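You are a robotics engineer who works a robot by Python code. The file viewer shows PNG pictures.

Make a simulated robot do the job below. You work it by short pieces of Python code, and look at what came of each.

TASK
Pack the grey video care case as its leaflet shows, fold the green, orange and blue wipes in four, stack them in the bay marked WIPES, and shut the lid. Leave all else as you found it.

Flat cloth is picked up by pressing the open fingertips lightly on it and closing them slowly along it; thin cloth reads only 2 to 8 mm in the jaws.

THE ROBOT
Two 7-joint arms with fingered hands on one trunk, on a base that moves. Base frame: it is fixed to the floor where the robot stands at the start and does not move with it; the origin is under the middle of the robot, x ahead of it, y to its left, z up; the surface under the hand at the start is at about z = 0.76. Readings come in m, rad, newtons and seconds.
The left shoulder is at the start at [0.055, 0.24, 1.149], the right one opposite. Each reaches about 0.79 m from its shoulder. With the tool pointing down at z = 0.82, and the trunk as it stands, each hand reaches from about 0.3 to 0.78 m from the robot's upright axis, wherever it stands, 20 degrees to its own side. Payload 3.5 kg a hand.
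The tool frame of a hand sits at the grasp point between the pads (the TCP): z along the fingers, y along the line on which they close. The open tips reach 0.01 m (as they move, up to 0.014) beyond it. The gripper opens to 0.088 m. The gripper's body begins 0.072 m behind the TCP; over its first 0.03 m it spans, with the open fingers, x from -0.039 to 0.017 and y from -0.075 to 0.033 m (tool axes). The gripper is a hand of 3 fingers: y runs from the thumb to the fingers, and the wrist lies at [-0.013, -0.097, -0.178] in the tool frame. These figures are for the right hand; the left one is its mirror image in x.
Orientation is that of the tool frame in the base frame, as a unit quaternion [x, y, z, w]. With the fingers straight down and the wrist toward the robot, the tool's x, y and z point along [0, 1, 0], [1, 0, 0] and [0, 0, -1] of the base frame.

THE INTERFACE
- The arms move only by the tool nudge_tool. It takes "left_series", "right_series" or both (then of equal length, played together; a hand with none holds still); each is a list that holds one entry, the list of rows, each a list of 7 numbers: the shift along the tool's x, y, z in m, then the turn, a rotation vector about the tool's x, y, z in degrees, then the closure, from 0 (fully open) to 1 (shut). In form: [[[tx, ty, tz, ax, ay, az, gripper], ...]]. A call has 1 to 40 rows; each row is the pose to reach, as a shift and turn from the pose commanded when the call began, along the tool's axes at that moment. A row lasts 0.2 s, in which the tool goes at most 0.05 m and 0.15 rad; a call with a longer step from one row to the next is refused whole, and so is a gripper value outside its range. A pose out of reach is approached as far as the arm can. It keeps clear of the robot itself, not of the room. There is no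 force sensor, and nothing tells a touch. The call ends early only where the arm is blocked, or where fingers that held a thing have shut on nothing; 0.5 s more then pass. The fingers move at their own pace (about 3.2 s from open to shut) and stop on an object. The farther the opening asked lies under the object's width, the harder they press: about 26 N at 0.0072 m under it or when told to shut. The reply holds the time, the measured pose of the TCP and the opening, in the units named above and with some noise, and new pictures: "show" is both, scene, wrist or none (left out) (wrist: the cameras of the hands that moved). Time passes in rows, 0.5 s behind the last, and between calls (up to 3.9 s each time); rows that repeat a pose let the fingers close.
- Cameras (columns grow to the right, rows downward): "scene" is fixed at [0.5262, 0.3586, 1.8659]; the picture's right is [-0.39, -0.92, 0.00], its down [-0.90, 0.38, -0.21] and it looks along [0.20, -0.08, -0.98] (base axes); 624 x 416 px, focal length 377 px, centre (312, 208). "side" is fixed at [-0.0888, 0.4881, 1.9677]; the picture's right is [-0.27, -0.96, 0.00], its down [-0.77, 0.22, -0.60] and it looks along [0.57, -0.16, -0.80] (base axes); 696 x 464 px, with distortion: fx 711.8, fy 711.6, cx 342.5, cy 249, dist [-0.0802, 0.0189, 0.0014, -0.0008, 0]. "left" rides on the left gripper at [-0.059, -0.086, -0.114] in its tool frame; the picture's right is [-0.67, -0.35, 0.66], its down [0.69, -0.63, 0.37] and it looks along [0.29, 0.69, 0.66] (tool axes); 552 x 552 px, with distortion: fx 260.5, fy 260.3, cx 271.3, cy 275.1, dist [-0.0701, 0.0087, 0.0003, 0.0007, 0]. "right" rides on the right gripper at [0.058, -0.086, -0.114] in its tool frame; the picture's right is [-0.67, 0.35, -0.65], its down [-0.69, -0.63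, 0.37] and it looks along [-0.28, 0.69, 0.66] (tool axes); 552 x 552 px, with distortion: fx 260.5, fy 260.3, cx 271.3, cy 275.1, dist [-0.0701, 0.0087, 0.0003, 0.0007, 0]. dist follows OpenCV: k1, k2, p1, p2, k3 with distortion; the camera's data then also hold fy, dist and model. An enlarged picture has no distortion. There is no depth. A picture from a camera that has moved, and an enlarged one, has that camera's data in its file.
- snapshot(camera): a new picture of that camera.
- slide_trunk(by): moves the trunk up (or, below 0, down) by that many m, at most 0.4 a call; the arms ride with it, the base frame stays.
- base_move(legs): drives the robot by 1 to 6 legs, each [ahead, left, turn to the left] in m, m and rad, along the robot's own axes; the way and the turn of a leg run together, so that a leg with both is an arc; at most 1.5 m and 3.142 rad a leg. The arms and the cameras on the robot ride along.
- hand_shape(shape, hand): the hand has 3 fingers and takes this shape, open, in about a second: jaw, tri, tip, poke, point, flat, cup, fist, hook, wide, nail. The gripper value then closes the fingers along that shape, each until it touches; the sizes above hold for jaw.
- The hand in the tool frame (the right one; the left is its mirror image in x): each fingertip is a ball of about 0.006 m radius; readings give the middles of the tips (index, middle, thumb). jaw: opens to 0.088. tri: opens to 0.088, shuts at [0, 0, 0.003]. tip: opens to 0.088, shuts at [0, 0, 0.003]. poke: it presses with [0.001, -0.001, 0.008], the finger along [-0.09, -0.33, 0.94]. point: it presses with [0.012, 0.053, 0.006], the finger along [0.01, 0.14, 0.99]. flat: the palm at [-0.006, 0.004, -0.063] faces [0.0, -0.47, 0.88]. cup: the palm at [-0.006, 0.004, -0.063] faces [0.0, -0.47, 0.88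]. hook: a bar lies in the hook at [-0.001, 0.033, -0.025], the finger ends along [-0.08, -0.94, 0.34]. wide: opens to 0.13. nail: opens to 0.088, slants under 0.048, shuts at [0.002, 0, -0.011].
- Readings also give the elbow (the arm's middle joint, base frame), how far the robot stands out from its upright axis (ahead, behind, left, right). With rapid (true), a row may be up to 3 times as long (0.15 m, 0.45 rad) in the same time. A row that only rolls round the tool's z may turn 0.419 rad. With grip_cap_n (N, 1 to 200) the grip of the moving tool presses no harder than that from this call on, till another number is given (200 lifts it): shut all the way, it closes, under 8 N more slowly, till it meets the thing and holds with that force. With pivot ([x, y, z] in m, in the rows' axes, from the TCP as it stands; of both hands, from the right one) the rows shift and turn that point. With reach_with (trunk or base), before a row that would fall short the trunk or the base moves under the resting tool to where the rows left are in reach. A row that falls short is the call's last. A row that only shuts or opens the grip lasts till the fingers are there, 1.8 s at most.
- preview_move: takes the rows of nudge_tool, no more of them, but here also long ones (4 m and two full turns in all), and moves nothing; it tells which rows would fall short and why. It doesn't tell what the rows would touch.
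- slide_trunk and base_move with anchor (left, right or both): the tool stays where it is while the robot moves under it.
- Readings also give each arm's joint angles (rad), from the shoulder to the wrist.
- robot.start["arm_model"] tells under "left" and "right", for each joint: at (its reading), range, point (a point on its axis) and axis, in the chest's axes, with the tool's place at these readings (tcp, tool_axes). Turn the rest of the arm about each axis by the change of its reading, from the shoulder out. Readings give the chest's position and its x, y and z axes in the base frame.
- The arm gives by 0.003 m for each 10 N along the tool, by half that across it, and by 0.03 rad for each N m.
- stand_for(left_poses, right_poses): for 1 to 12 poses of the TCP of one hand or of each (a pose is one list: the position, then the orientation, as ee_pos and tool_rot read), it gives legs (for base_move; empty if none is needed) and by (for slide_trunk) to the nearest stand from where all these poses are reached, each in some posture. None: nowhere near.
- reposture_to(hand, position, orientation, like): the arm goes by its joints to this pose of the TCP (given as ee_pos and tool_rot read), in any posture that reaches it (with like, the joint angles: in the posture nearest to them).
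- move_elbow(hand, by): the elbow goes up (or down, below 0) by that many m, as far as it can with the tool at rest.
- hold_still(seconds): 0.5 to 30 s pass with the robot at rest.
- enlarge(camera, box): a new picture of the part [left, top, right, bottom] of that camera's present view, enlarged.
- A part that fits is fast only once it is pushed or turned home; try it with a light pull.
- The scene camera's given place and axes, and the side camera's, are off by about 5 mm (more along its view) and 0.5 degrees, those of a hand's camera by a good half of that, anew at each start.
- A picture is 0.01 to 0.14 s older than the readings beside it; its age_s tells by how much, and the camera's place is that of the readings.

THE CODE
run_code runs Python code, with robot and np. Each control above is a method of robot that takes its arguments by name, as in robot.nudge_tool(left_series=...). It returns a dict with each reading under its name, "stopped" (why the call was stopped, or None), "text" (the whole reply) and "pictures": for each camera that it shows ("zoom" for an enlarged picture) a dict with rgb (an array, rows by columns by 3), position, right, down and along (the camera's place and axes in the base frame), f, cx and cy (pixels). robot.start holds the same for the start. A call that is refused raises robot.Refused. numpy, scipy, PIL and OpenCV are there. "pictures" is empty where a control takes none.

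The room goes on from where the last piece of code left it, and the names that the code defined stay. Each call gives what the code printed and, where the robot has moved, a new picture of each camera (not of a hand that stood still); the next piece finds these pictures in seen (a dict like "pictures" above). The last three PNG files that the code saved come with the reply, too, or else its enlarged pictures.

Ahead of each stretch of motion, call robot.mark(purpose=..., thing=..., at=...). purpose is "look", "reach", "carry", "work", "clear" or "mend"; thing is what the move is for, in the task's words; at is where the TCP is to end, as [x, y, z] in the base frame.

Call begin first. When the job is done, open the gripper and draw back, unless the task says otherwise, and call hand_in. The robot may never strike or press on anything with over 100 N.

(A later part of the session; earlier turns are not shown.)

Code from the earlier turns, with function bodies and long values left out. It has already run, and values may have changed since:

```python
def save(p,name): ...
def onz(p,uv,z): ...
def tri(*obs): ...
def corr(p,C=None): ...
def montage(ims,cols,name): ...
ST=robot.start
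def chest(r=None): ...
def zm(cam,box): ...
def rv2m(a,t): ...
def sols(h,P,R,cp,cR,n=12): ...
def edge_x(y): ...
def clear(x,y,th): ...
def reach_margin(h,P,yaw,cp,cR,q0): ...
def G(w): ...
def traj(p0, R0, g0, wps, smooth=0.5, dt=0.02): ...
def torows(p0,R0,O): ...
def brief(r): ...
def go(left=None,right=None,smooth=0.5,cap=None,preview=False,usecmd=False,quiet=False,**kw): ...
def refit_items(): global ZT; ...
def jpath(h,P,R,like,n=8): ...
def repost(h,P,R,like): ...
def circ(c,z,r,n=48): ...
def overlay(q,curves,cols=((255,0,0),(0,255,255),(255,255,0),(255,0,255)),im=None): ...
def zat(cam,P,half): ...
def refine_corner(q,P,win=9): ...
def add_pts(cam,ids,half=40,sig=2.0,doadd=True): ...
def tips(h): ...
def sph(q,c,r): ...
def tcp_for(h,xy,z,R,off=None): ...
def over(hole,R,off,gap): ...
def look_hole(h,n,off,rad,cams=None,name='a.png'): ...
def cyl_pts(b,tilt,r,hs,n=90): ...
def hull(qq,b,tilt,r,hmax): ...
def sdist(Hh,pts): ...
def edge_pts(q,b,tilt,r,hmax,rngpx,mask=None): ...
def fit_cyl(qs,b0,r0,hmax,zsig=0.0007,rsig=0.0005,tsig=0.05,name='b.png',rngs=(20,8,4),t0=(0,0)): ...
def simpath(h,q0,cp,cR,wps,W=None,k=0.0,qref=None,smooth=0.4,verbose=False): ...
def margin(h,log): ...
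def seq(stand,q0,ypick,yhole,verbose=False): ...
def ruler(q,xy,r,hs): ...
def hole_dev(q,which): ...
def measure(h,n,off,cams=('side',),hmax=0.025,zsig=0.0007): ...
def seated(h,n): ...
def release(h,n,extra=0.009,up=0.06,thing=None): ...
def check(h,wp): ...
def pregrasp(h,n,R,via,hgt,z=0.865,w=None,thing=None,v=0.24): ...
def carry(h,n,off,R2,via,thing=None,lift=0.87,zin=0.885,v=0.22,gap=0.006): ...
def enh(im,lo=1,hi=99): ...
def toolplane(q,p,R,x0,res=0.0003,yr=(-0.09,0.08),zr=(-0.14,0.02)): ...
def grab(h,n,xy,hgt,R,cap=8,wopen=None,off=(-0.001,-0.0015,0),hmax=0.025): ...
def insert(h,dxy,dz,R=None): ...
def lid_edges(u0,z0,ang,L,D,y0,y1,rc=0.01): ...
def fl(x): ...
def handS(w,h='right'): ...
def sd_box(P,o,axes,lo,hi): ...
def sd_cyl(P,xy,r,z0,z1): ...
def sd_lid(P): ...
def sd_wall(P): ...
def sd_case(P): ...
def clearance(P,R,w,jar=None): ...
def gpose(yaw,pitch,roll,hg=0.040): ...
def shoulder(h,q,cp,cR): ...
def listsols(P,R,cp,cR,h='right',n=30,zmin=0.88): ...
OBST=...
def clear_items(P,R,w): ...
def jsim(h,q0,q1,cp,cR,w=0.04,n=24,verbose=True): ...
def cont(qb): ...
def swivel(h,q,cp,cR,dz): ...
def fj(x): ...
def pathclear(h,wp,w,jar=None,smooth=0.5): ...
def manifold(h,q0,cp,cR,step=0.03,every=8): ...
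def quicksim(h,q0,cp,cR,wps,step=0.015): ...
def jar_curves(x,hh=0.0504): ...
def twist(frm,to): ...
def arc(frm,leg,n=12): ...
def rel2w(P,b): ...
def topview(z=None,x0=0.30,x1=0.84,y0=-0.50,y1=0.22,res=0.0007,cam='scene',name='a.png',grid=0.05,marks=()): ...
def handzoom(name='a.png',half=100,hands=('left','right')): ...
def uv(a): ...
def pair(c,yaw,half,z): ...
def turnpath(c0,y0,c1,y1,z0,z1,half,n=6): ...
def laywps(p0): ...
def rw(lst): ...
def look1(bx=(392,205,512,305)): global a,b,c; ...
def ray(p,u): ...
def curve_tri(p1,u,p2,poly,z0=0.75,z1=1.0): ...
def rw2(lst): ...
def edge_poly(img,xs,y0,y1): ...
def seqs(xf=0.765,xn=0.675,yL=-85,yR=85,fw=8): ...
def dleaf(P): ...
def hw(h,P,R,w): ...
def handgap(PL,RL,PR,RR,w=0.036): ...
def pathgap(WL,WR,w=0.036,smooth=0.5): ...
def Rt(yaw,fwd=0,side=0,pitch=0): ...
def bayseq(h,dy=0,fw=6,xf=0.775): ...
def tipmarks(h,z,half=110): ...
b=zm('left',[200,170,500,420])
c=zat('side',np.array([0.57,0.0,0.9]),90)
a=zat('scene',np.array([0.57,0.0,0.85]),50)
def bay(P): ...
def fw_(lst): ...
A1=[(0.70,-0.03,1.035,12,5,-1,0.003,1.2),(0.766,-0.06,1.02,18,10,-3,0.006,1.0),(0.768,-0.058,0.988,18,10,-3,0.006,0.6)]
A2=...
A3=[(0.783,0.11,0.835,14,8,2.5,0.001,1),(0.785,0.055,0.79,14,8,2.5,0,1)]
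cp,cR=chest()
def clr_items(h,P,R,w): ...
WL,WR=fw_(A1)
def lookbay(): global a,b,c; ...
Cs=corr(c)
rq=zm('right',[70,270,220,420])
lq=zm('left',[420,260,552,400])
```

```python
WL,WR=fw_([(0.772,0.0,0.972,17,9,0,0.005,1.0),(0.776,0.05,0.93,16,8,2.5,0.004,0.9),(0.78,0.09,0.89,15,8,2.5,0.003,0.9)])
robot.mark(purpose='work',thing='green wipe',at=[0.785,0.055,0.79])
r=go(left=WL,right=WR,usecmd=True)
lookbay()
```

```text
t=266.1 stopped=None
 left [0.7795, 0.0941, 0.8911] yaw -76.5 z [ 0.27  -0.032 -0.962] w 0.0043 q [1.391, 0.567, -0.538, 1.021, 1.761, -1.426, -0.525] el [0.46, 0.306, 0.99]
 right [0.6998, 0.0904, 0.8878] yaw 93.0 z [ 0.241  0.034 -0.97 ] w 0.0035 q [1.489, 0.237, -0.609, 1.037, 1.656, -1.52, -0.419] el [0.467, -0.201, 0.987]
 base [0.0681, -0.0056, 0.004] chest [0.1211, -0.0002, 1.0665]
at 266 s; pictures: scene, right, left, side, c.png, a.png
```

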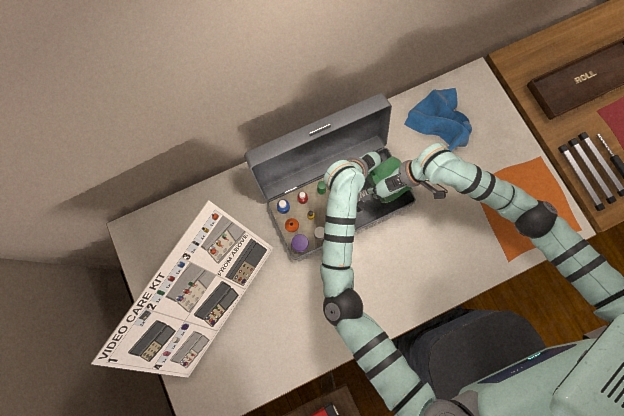

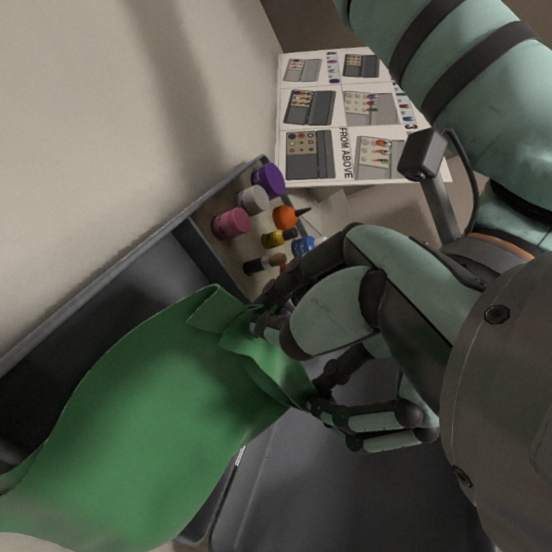

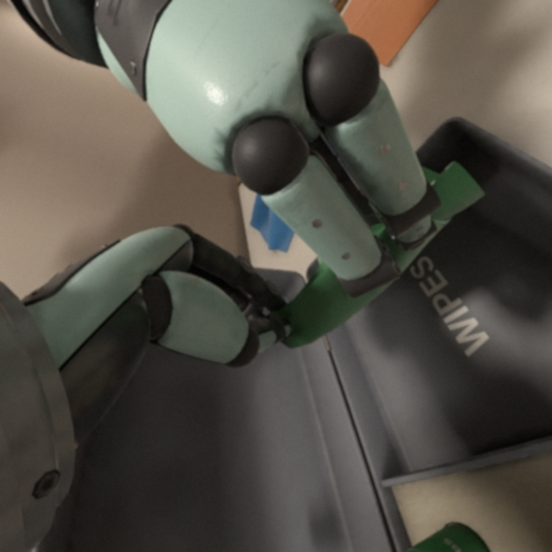

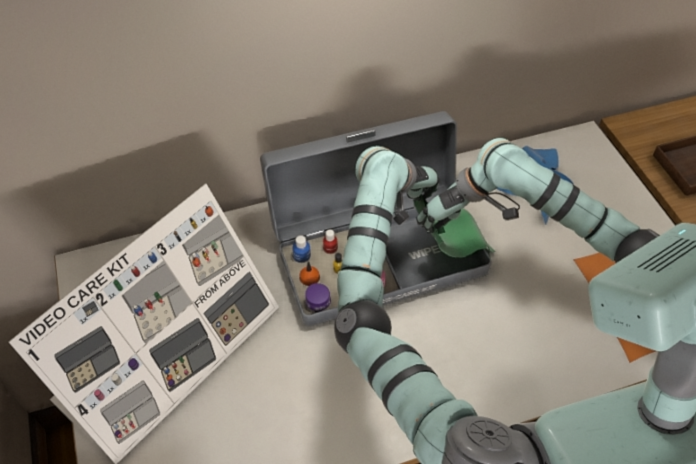

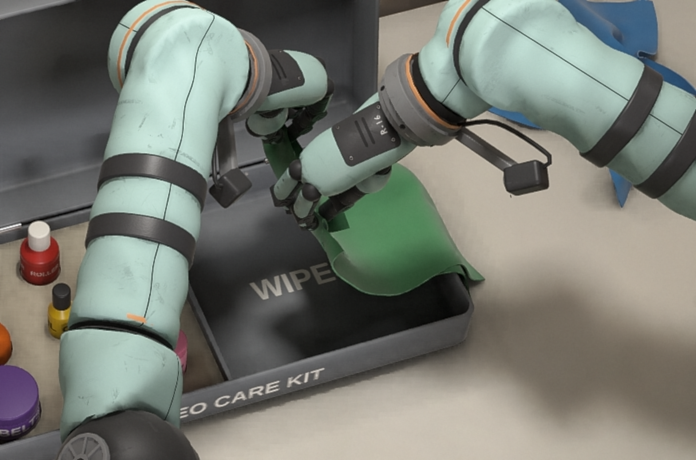

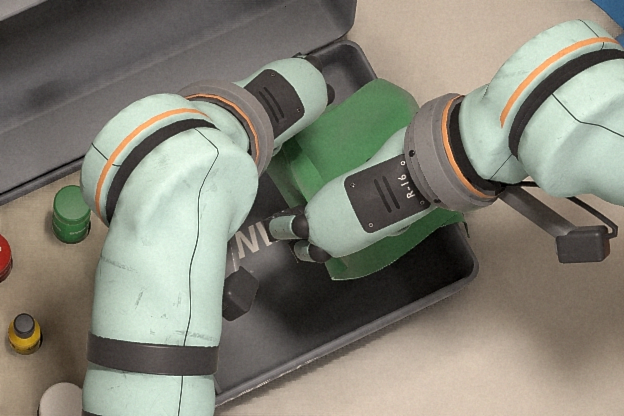

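```python
WL,WR=fw_([(0.782,0.128,0.868,14,8,2.5,0.002,1.0)])
r=go(left=WL,right=WR,usecmd=True)
lookbay()
```

```text
t=268.0 stopped=None
 left [0.782, 0.1321, 0.8687] yaw -76.5 z [ 0.245 -0.038 -0.969] w 0.0043 q [1.347, 0.597, -0.501, 0.965, 1.812, -1.45, -0.623] el [0.454, 0.319, 0.982]
 right [0.7019, 0.1286, 0.8663] yaw 93.1 z [ 0.222  0.037 -0.974] w 0.0035 q [1.545, 0.115, -0.614, 0.827, 1.614, -1.431, -0.517] el [0.462, -0.161, 0.994]
 base [0.0681, -0.0056, 0.004] chest [0.1211, 0.0001, 1.0665]
at 268 s; pictures: scene, right, left, side, c.png, a.png
```

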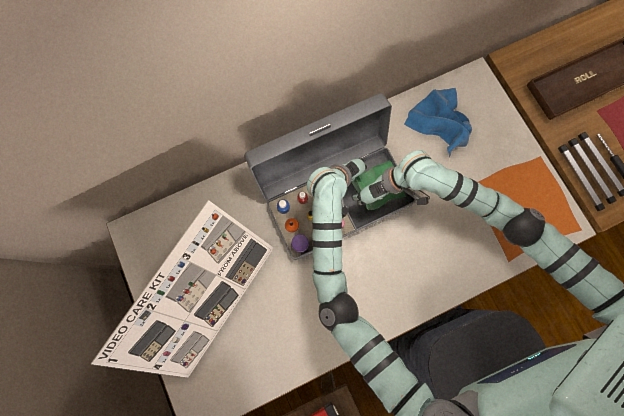

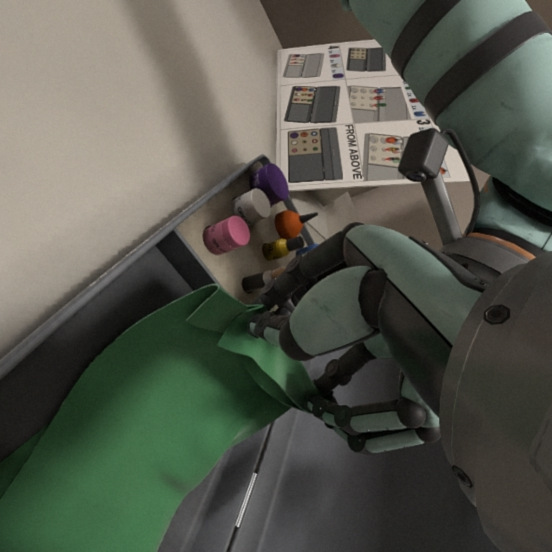

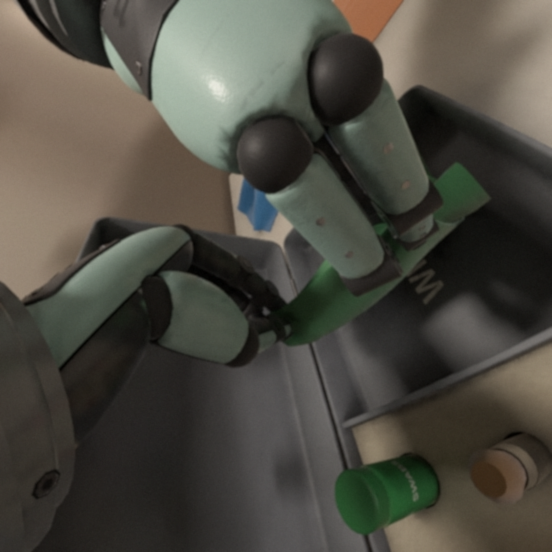

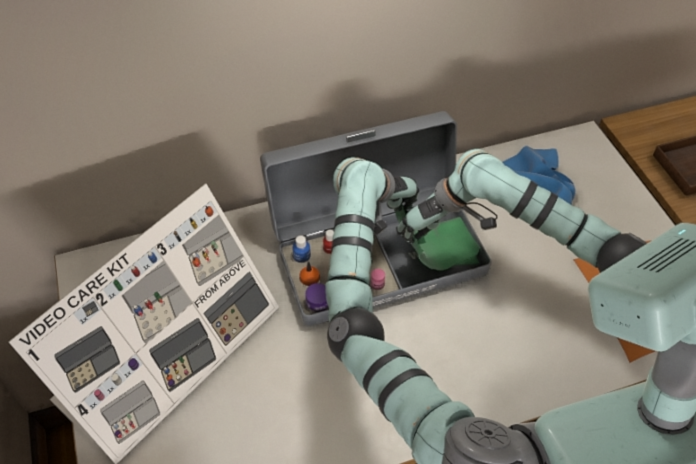

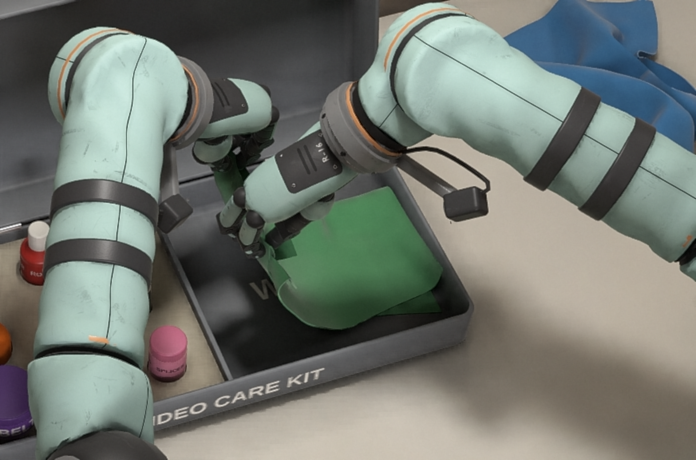

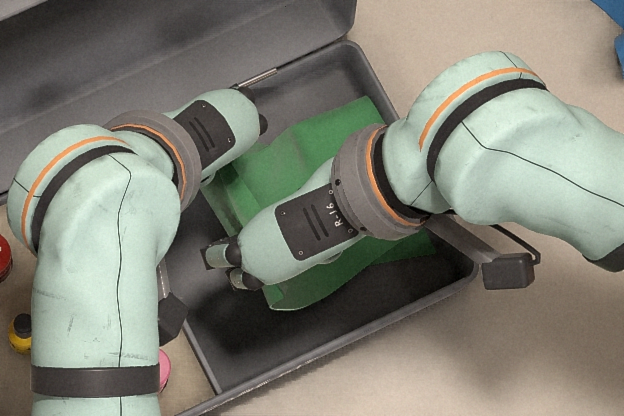

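```python
As=corr(a); Cs=corr(c)
print('far',tri((As,(367,97)),(Cs,(388,186))))
print('near low',tri((As,(432,256)),(Cs,(440,311))))
for z in (0.77,0.78,0.79): print(z,'near up',np.round(onz(Cs,(442,268),z),3),'edge',np.round(onz(Cs,(330,329),z),3),np.round(onz(As,(310,303),z),3), 'far edge',np.round(onz(As,(290,128),z),3))
c2=zm('side',[420,215,490,280]); save(c2,'c.png')
r2=zm('right',[0,280,272,552]); save(r2,'b.png')
```

```text
far (array([ 0.7896, -0.0119,  0.7828]), [0.0003, 0.0003])
near low (array([ 0.6697, -0.0081,  0.7724]), [0.0012, 0.0012])
0.77 near up [ 0.71  -0.028  0.77 ] edge [0.679 0.077 0.77 ] [0.673 0.085 0.77 ] far edge [0.793 0.044 0.77 ]
0.78 near up [ 0.703 -0.023  0.78 ] edge [0.672 0.08  0.78 ] [0.671 0.087 0.78 ] far edge [0.791 0.047 0.78 ]
0.79 near up [ 0.696 -0.019  0.79 ] edge [0.666 0.084 0.79 ] [0.67 0.09 0.79] far edge [0.788 0.05  0.79 ]
at 268 s; pictures: c.png, b.png
```

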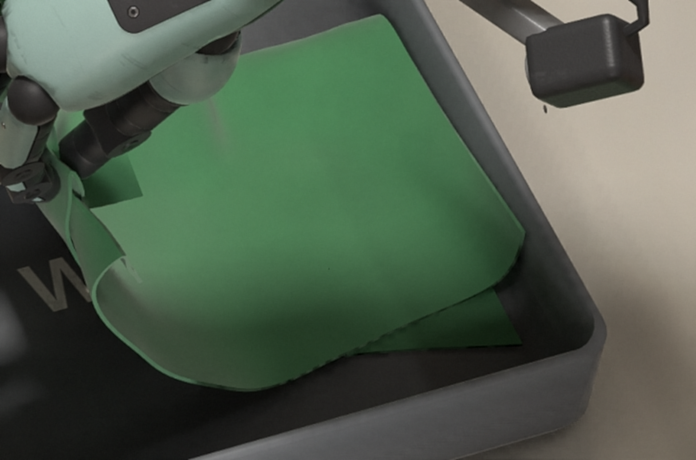

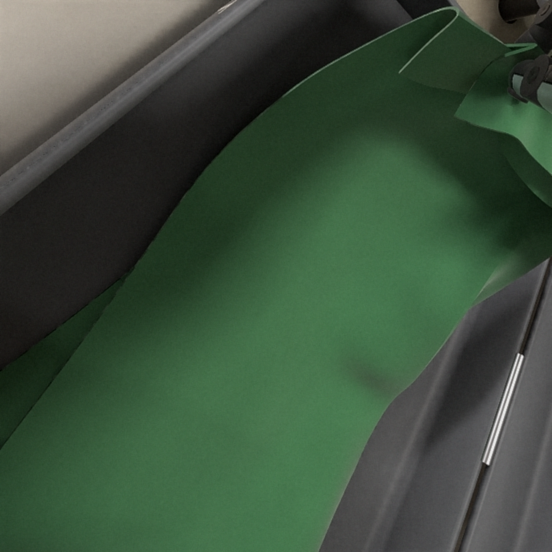

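```python
WL,WR=fw_([(0.781,0.148,0.867,14,8,2.5,0.002,0.7)])
r=go(left=WL,right=WR,usecmd=True)
lookbay()
c2=zm('side',[410,205,490,280]); save(c2,'b.png')
```

```text
t=270.3 stopped=None
 left [0.7804, 0.1513, 0.8676] yaw -76.5 z [ 0.246 -0.035 -0.969] w 0.0043 q [1.326, 0.628, -0.483, 0.976, 1.834, -1.471, -0.642] el [0.45, 0.33, 0.98]
 right [0.7004, 0.1475, 0.8661] yaw 93.1 z [ 0.224  0.037 -0.974] w 0.0035 q [1.585, 0.063, -0.614, 0.744, 1.597, -1.396, -0.543] el [0.459, -0.143, 1.003]
 base [0.0681, -0.0056, 0.004] chest [0.1211, 0.0001, 1.0665]
at 270 s; pictures: scene, right, left, side, c.png, a.png, b.png
```

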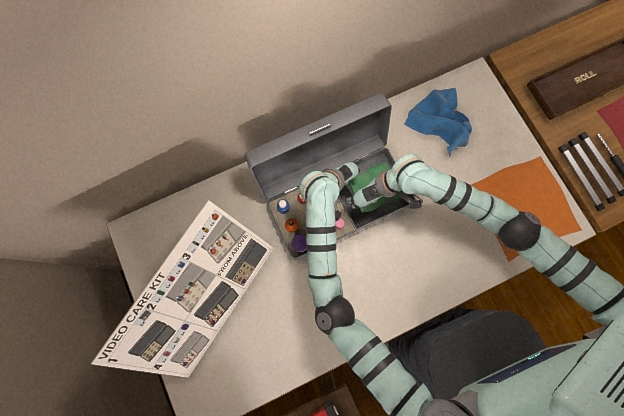

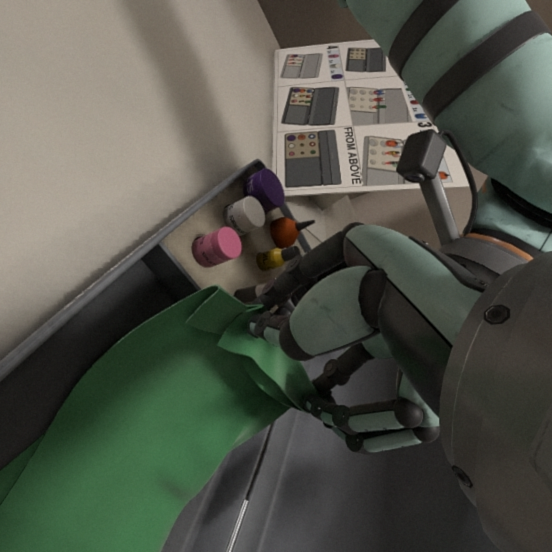

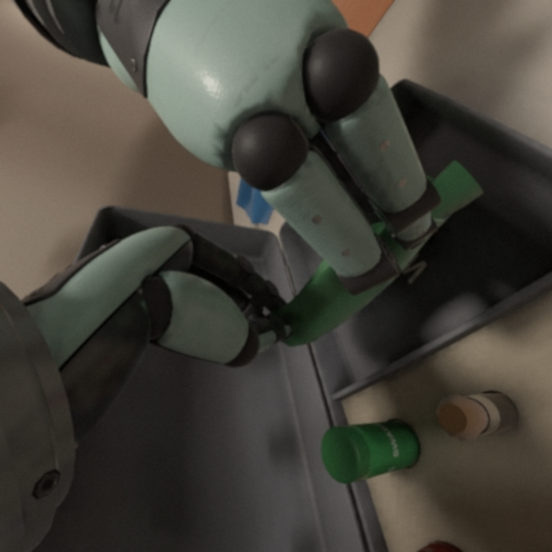

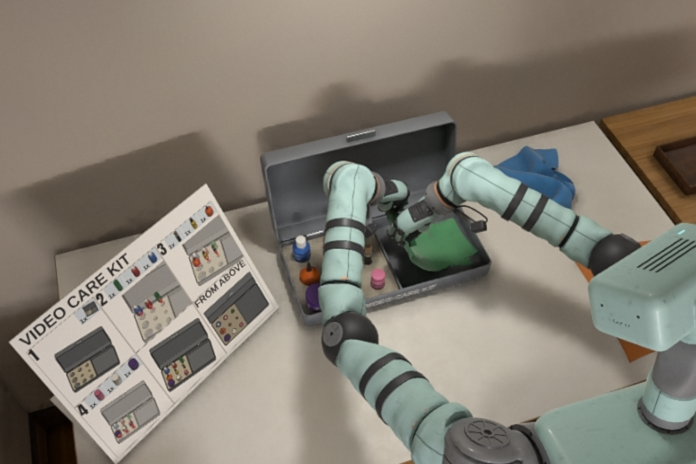

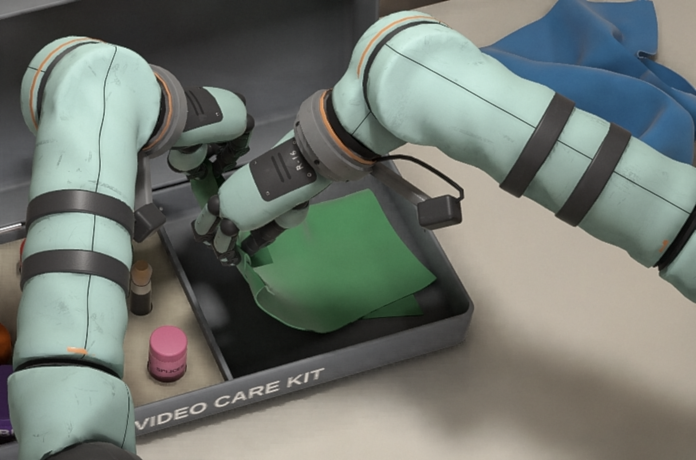

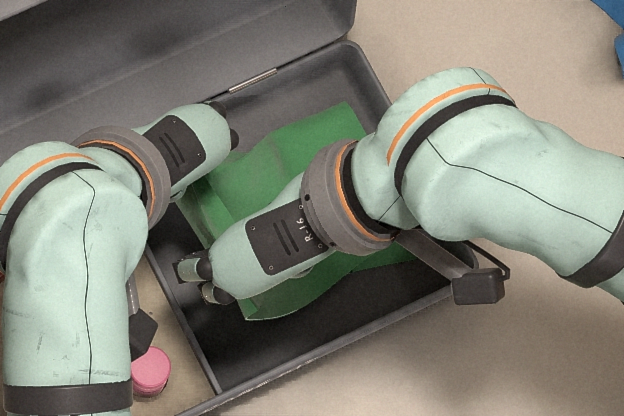

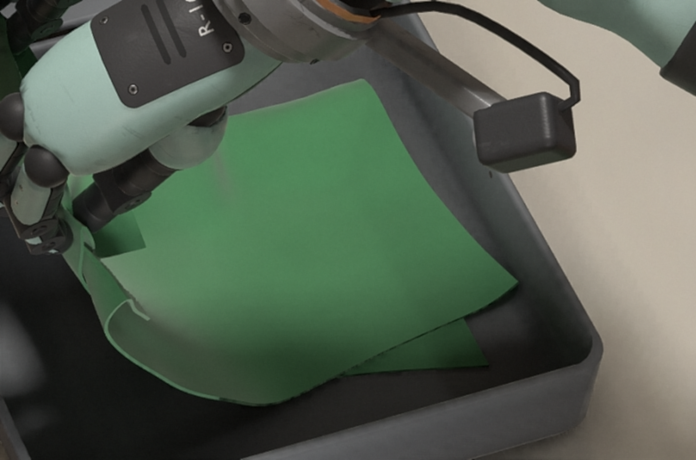

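```python
WL,WR=fw_([(0.781,0.125,0.845,14,8,2.5,0.001,0.7),(0.781,0.092,0.828,14,8,2.5,0.0,0.7),(0.781,0.064,0.803,14,8,2.5,0.0,0.8)])
r=go(left=WL,right=WR,usecmd=True)
lookbay()
c2=zm('side',[400,205,490,285]); save(c2,'b.png')
```

```text
t=273.6 stopped=None
 left [0.7808, 0.067, 0.8028] yaw -76.4 z [ 0.246 -0.035 -0.969] w 0.0043 q [1.319, 0.429, -0.55, 0.864, 1.658, -1.271, -0.696] el [0.454, 0.274, 0.955]
 right [0.7003, 0.0624, 0.8026] yaw 93.1 z [ 0.222  0.037 -0.974] w 0.0035 q [1.325, 0.239, -0.607, 1.021, 1.593, -1.421, -0.583] el [0.451, -0.218, 0.94]
 base [0.0681, -0.0056, 0.004] chest [0.121, -0.0004, 1.0665]
at 274 s; pictures: scene, right, left, side, c.png, a.png, b.png
```

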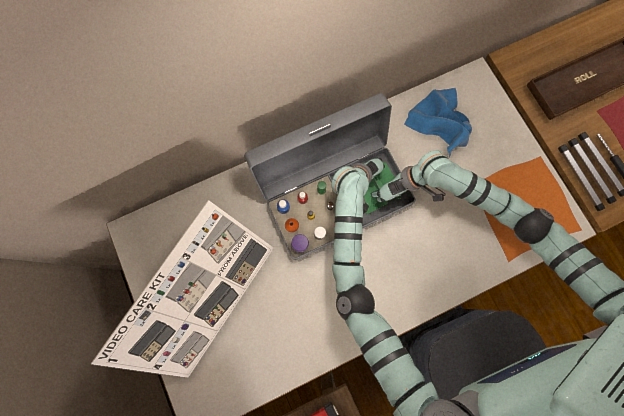

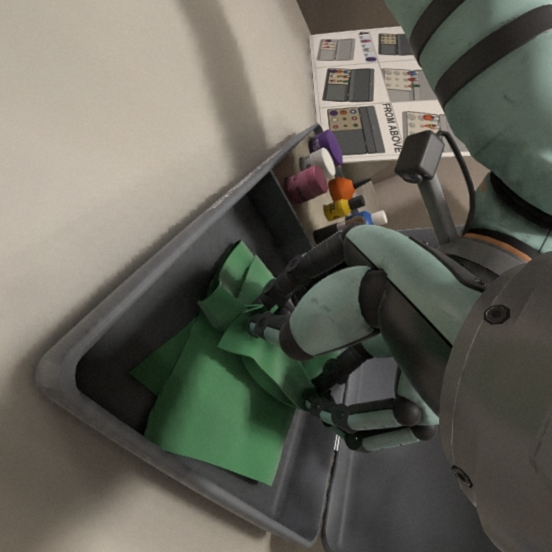

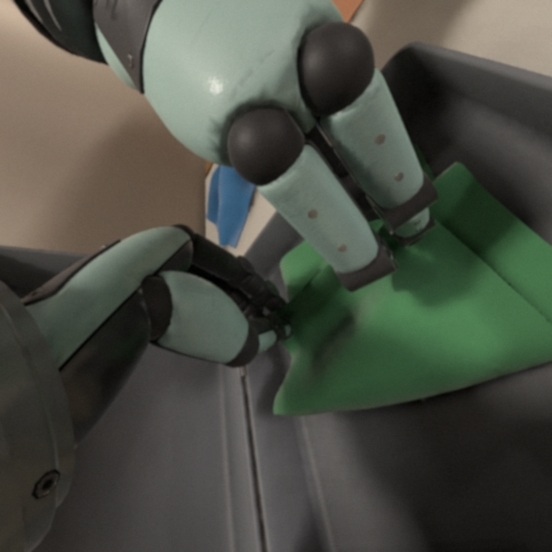

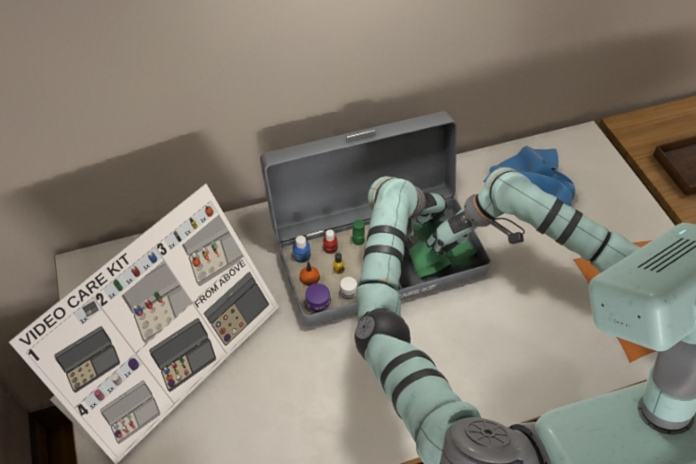

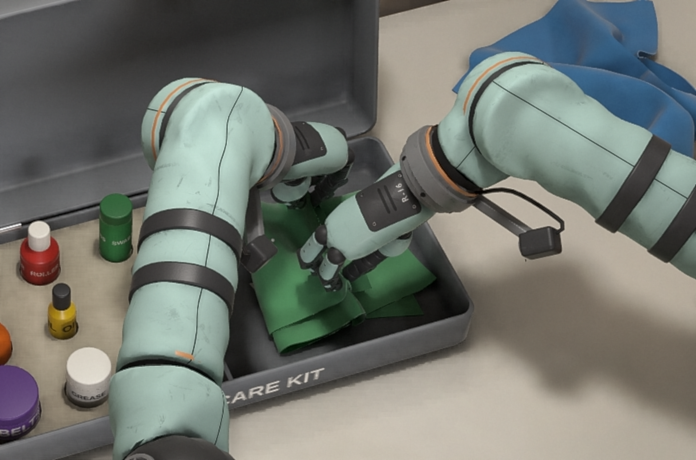

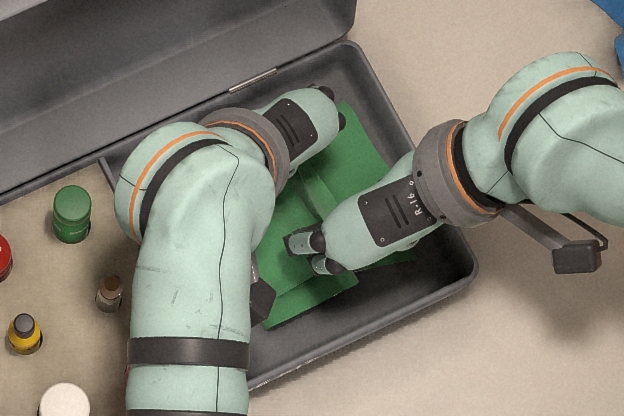

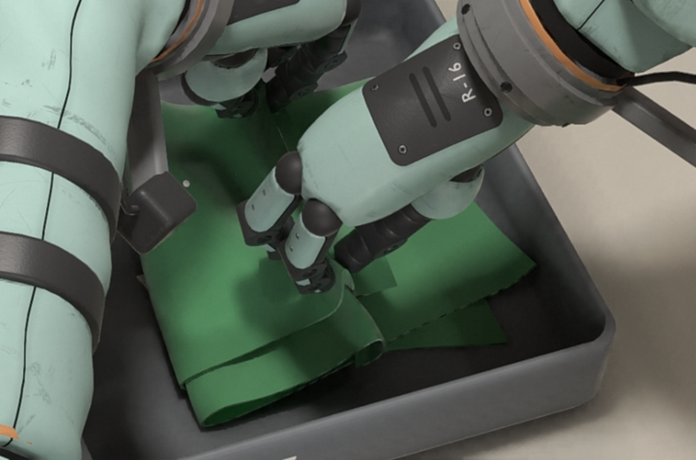

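```python
As=corr(a); Bs=corr(c2)
print('fold near',tri((As,(264,329)),(Bs,(203,422))))
print('curl',tri((As,(357,281)),(Bs,(384,347))))
rq=zm('right',[120,220,320,420]); RQ=corr(rq); save(rq,'a.png')
lq=zm('left',[240,200,480,440]); LQ=corr(lq); save(lq,'b.png')
```

```text
fold near (array([0.6682, 0.1211, 0.771 ]), [0.0005, 0.0005])
curl (array([0.6722, 0.0522, 0.7852]), [0.0001, 0.0001])
at 274 s; pictures: a.png, b.png
```

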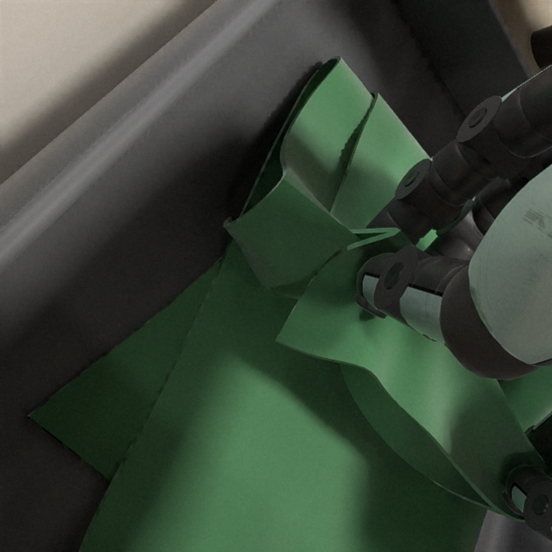

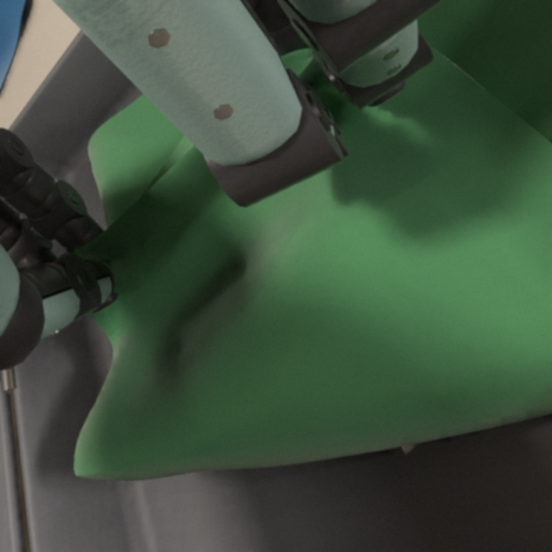

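```python
g=G(0.034)
WL,WR=fw_([(0.781,0.072,0.824,14,8,2.5,0.0,0.7)])
L2,R2=fw_([(0.775,0.072,0.86,14,8,2.5,0.0,0.7)])
WL=WL+[(None,None,g,('t',1.4)),(L2[0][0],L2[0][1],g,('t',0.7))]
WR=WR+[(None,None,g,('t',1.4)),(R2[0][0],R2[0][1],g,('t',0.7))]
robot.mark(purpose='clear',thing='green wipe',at=[float(v) for v in L2[0][0]])
r=go(left=WL,right=WR,usecmd=True,smooth=0.2)
lookbay()
c2=zm('side',[400,205,490,285]); save(c2,'b.png')
```

```text
t=278.7 stopped=None
 left [0.7748, 0.0754, 0.8596] yaw -76.4 z [ 0.246 -0.035 -0.969] w 0.0335 q [1.356, 0.508, -0.539, 0.998, 1.707, -1.388, -0.539] el [0.458, 0.293, 0.974]
 right [0.6943, 0.0719, 0.8601] yaw 93.1 z [ 0.222  0.037 -0.974] w 0.0328 q [1.405, 0.267, -0.602, 1.096, 1.653, -1.518, -0.435] el [0.461, -0.218, 0.964]
 base [0.0681, -0.0056, 0.004] chest [0.1211, -0.0004, 1.0665]
at 279 s; pictures: scene, right, left, side, c.png, a.png, b.png
```

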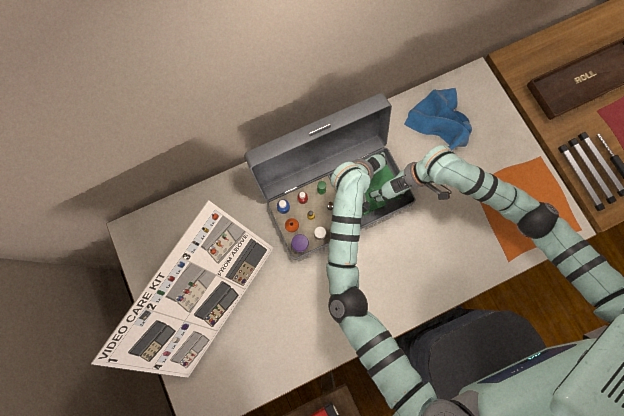

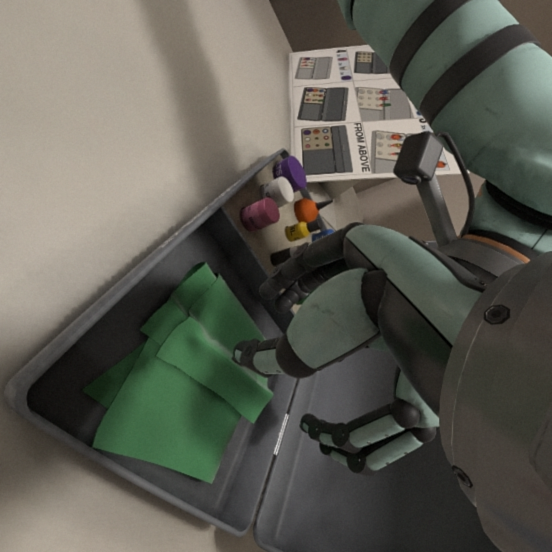

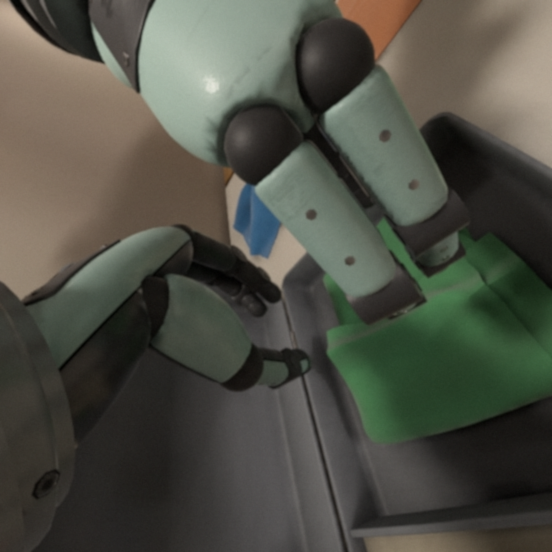

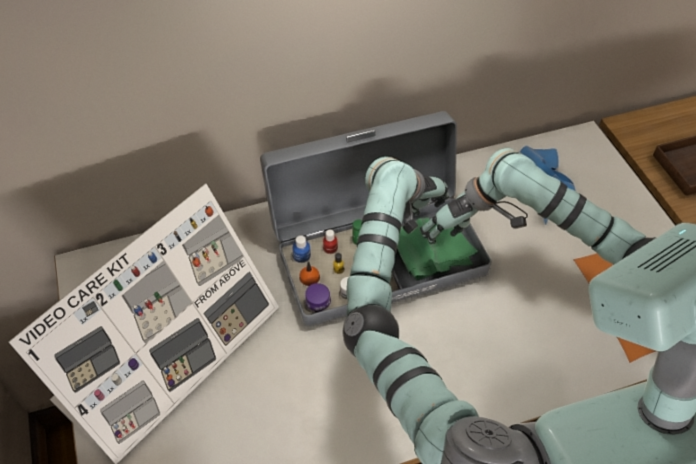

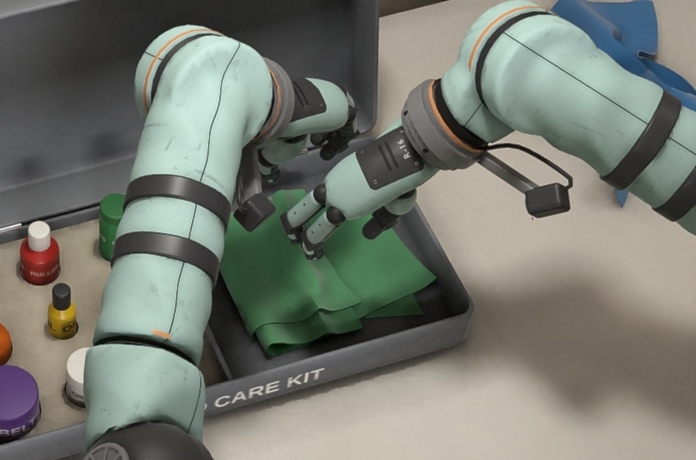

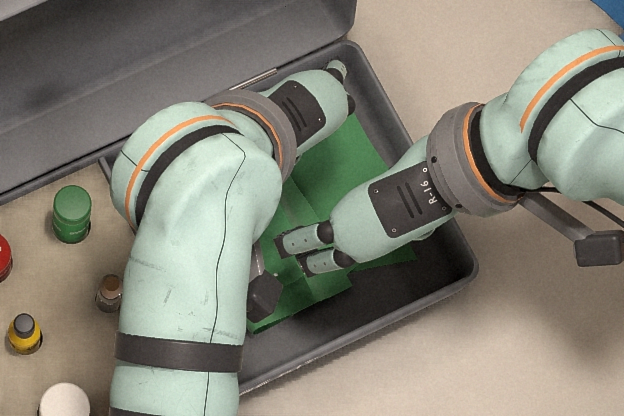

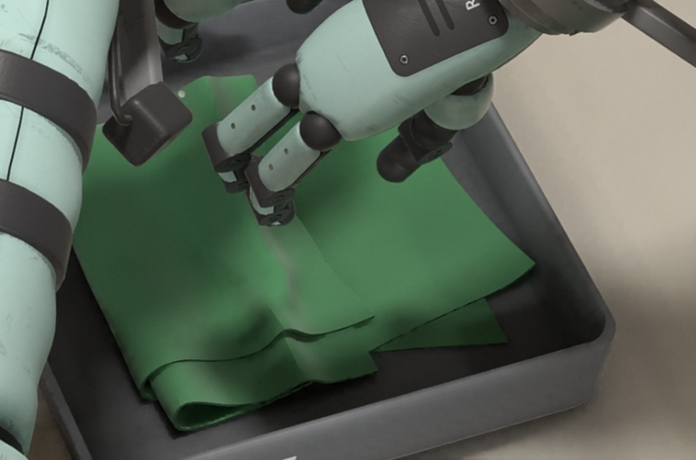

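```python
As=corr(a); Bs=corr(c2)
rq=zm('right',[70,250,310,490]); RQ=corr(rq); save(rq,'a.png')
lq=zm('left',[300,200,552,452]); LQ=corr(lq); save(lq,'b.png')
```

```text
at 279 s; pictures: a.png, b.png
```

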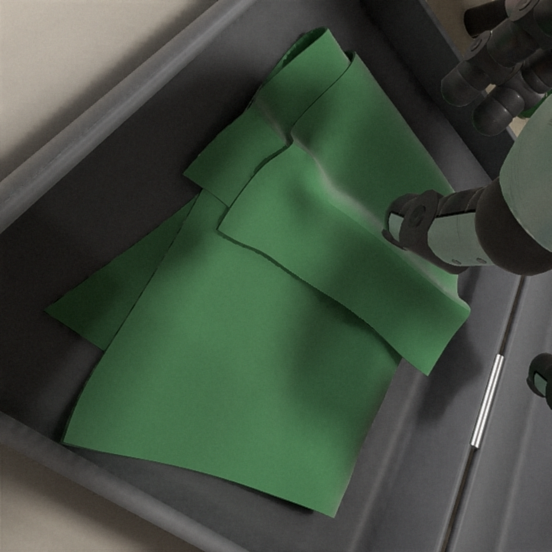

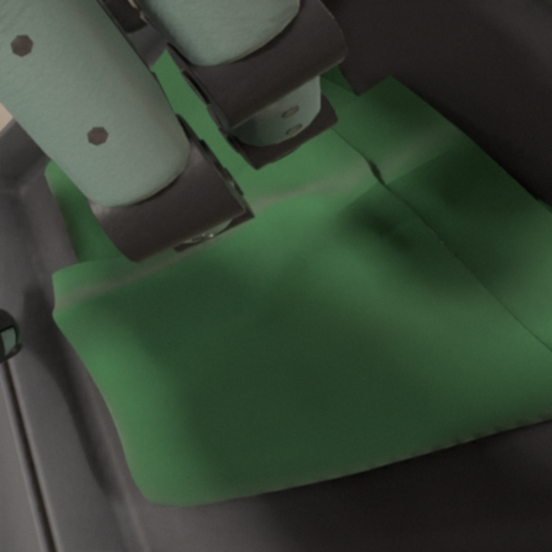

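```python
for n,u,v in (('L1 near (lowest)',(508,343),(45,309)),('L2 near',(535,265),(63,441)),('L3 near',(378,372),(184,174)),('L4 near (top)',(375,317),(217,230)),('top far',(255,76),(428,376)),('fold near inner',(180,405),(327,28)),('fold near outer',(148,374),(355,53))):
    P,e=tri((Bs,u),(RQ,v)); print(n,np.round(P,4),e)
print('bottom far',np.round(onz(RQ,(334,517),0.777),4), tri((RQ,(334,517)),(LQ,(46,163))))
print('crest far',tri((RQ,(470,308)),(LQ,(53,315))))
for z in (0.775,0.785): print('fold far',np.round(onz(LQ,(150,500),z),4),np.round(onz(LQ,(400,458),z),4))
```

```text
L1 near (lowest) [0.6697 0.0031 0.7712] [0.0008, 0.0008]
L2 near [ 0.6948 -0.0163  0.7786] [0.0009, 0.0009]
L3 near [0.6707 0.0529 0.7711] [0.0007, 0.0007]
L4 near (top) [0.6916 0.0464 0.7744] [0.0008, 0.0008]
top far [0.7962 0.0567 0.7919] [0.0011, 0.0011]
fold near inner [0.6669 0.1301 0.785 ] [0.0014, 0.0014]
fold near outer [0.6841 0.1361 0.7832] [0.0011, 0.0011]
bottom far [0.793  0.0051 0.777 ] (array([0.7868, 0.0037, 0.7848]), [0.0011, 0.0011])
crest far (array([0.787 , 0.0811, 0.8092]), [0.002, 0.002])
fold far [0.801  0.1364 0.775 ] [0.7262 0.1398 0.775 ]
fold far [0.7935 0.1369 0.785 ] [0.7231 0.1401 0.785 ]
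at 279 s; pictures: none, as the robot has not moved
```

```python
r2=zm('right',[150,280,290,420]); R2_=corr(r2); s2=zm('side',[410,215,480,280]); S2=corr(s2)
l2=zm('left',[320,230,520,430]); L2_=corr(l2)
from PIL import Image
def gam(q,k=1.6):
    x=q['rgb'].astype(float); x=np.clip((x-x.min())*k,0,255); return x.astype(np.uint8)
Image.fromarray(gam(r2)).save('a.png'); Image.fromarray(gam(s2)).save('b.png'); Image.fromarray(gam(l2)).save('c.png')
```

```text
at 279 s; pictures: a.png, b.png, c.png
```

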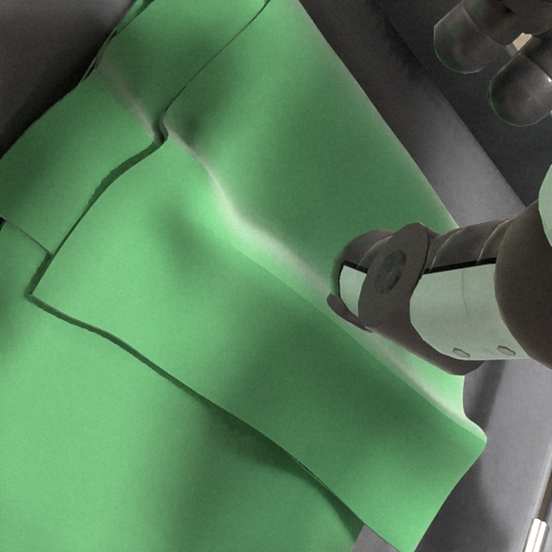

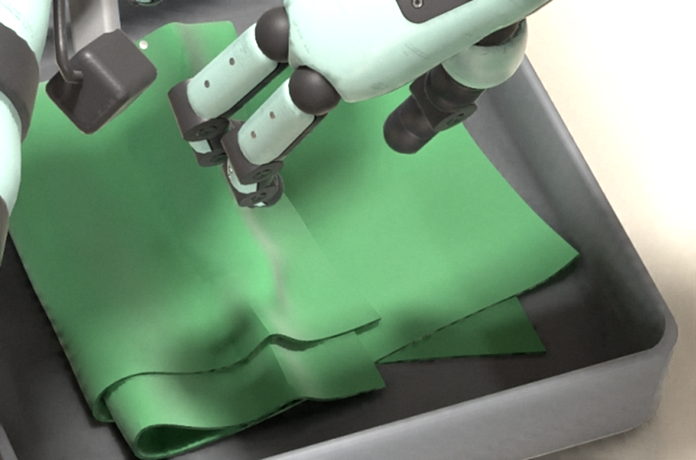

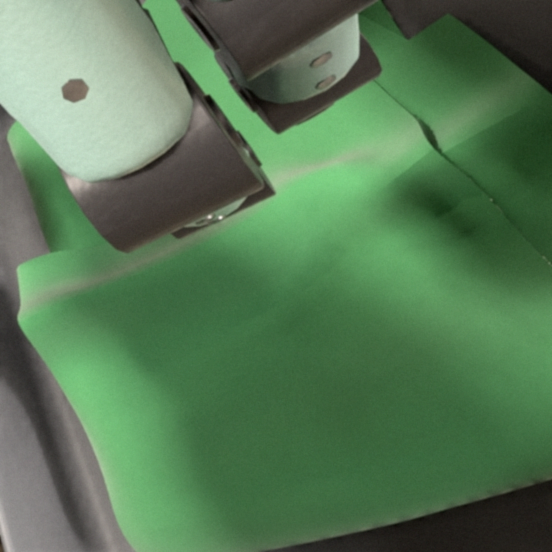

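```python
print('crest near edge',tri((R2_,(166,138)),(S2,(272,336))), tri((R2_,(166,138)),(L2_,(439,150))))
print('crest far',tri((R2_,(486,440)),(S2,(182,24))), tri((R2_,(486,440)),(L2_,(20,318))))
crestL=[(20,315),(100,282),(180,243),(280,190),(350,168),(439,148)]
crestS=[(182,24),(195,70),(222,150),(250,215),(272,255),(280,300),(272,336)]
for u in ((205,180),(240,228),(290,268),(340,305),(400,365),(450,410)):
    print(u,curve_tri(R2_,u,L2_,crestL,0.76,0.84),curve_tri(R2_,u,S2,crestS,0.76,0.84))
edgeS=[(232,22),(270,150),(290,197),(330,255),(381,320)]
for u in ((32,295),(110,335),(200,396),(290,455),(350,512)):
    print('edge',u,curve_tri(R2_,u,S2,edgeS,0.76,0.84))
```

```text
crest near edge (array([0.6879, 0.083 , 0.7846]), [0.001, 0.001]) (array([0.6894, 0.0835, 0.7825]), [0.0016, 0.0016])
crest far (array([0.7851, 0.079 , 0.8108]), [0.0016, 0.0016]) (array([0.7874, 0.0806, 0.8086]), [0.0014, 0.0014])
(205, 180) (np.float64(1.1), array([0.6986, 0.0816, 0.787 ])) (np.float64(0.4), array([0.6964, 0.0788, 0.7915]))
(240, 228) (np.float64(0.9), array([0.7105, 0.0787, 0.79  ])) (np.float64(0.2), array([0.7085, 0.0766, 0.7935]))
(290, 268) (np.float64(0.9), array([0.7235, 0.0789, 0.7945])) (np.float64(0.0), array([0.7225, 0.0779, 0.796 ]))
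(340, 305) (np.float64(0.1), array([0.737 , 0.0799, 0.7985])) (np.float64(0.4), array([0.7363, 0.0792, 0.7995]))
(400, 365) (np.float64(0.2), array([0.7577, 0.08  , 0.8015])) (np.float64(0.8), array([0.7563, 0.0789, 0.803 ]))
(450, 410) (np.float64(0.3), array([0.7738, 0.0799, 0.8055])) (np.float64(0.5), array([0.7722, 0.0789, 0.807 ]))
edge (32, 295) (np.float64(5.2), array([0.691 , 0.0464, 0.774 ]))
edge (110, 335) (np.float64(0.5), array([0.7087, 0.051 , 0.775 ]))
edge (200, 396) (np.float64(0.5), array([0.7347, 0.0556, 0.7745]))
edge (290, 455) (np.float64(0.2), array([0.759 , 0.0582, 0.7805]))
edge (350, 512) (np.float64(0.2), array([0.7782, 0.0571, 0.785 ]))
at 279 s; pictures: none, as the robot has not moved
```

```python
RLm=Rt(-86,12,pitch=2); PM=np.array([0.738,0.0795,0.7845])
WL=[(np.array([0.748,0.079,0.83]),RLm,g,('t',1.0)),(PM,RLm,g,('t',0.9))]
WR=[(np.array([0.64,0.05,0.865]),Rt(90,10),g,('t',1.0)),(np.array([0.62,0.035,0.865]),Rt(85,10),g,('t',0.9))]
print(pathgap(WL,WR)); check('left',WL); check('right',WR)
robot.mark(purpose='mend',thing='green wipe',at=[float(v) for v in PM])
r=go(left=WL,right=WR,usecmd=True)
c2=zm('side',[400,205,490,285]); save(c2,'b.png')
a=zat('right',np.array([0.735,0.07,0.785]),90); save(a,'a.png')
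```

```text
0.0174
sim [ 1.23  0.48 -0.55  1.    1.76 -1.42 -0.75] err 0.0 (0.88, 2) elbow zmin 0.935
sim [ 1.24  0.45 -0.66  1.6   1.62 -1.6   0.03] err 0.0 (0.68, 2) elbow zmin 0.933
t=282.4 stopped=None
 left [0.7374, 0.0812, 0.7844] yaw -86.4 z [ 0.208 -0.037 -0.977] w 0.0335 q [1.222, 0.487, -0.541, 1.023, 1.763, -1.433, -0.731] el [0.44, 0.299, 0.934]
 right [0.6198, 0.0361, 0.865] yaw 85.2 z [ 0.173 -0.003 -0.985] w 0.0328 q [1.25, 0.456, -0.667, 1.613, 1.623, -1.597, 0.038] el [0.445, -0.286, 0.936]
 base [0.0681, -0.0056, 0.004] chest [0.1208, -0.0006, 1.0665]
at 283 s; pictures: scene, right, left, side, b.png, a.png
```

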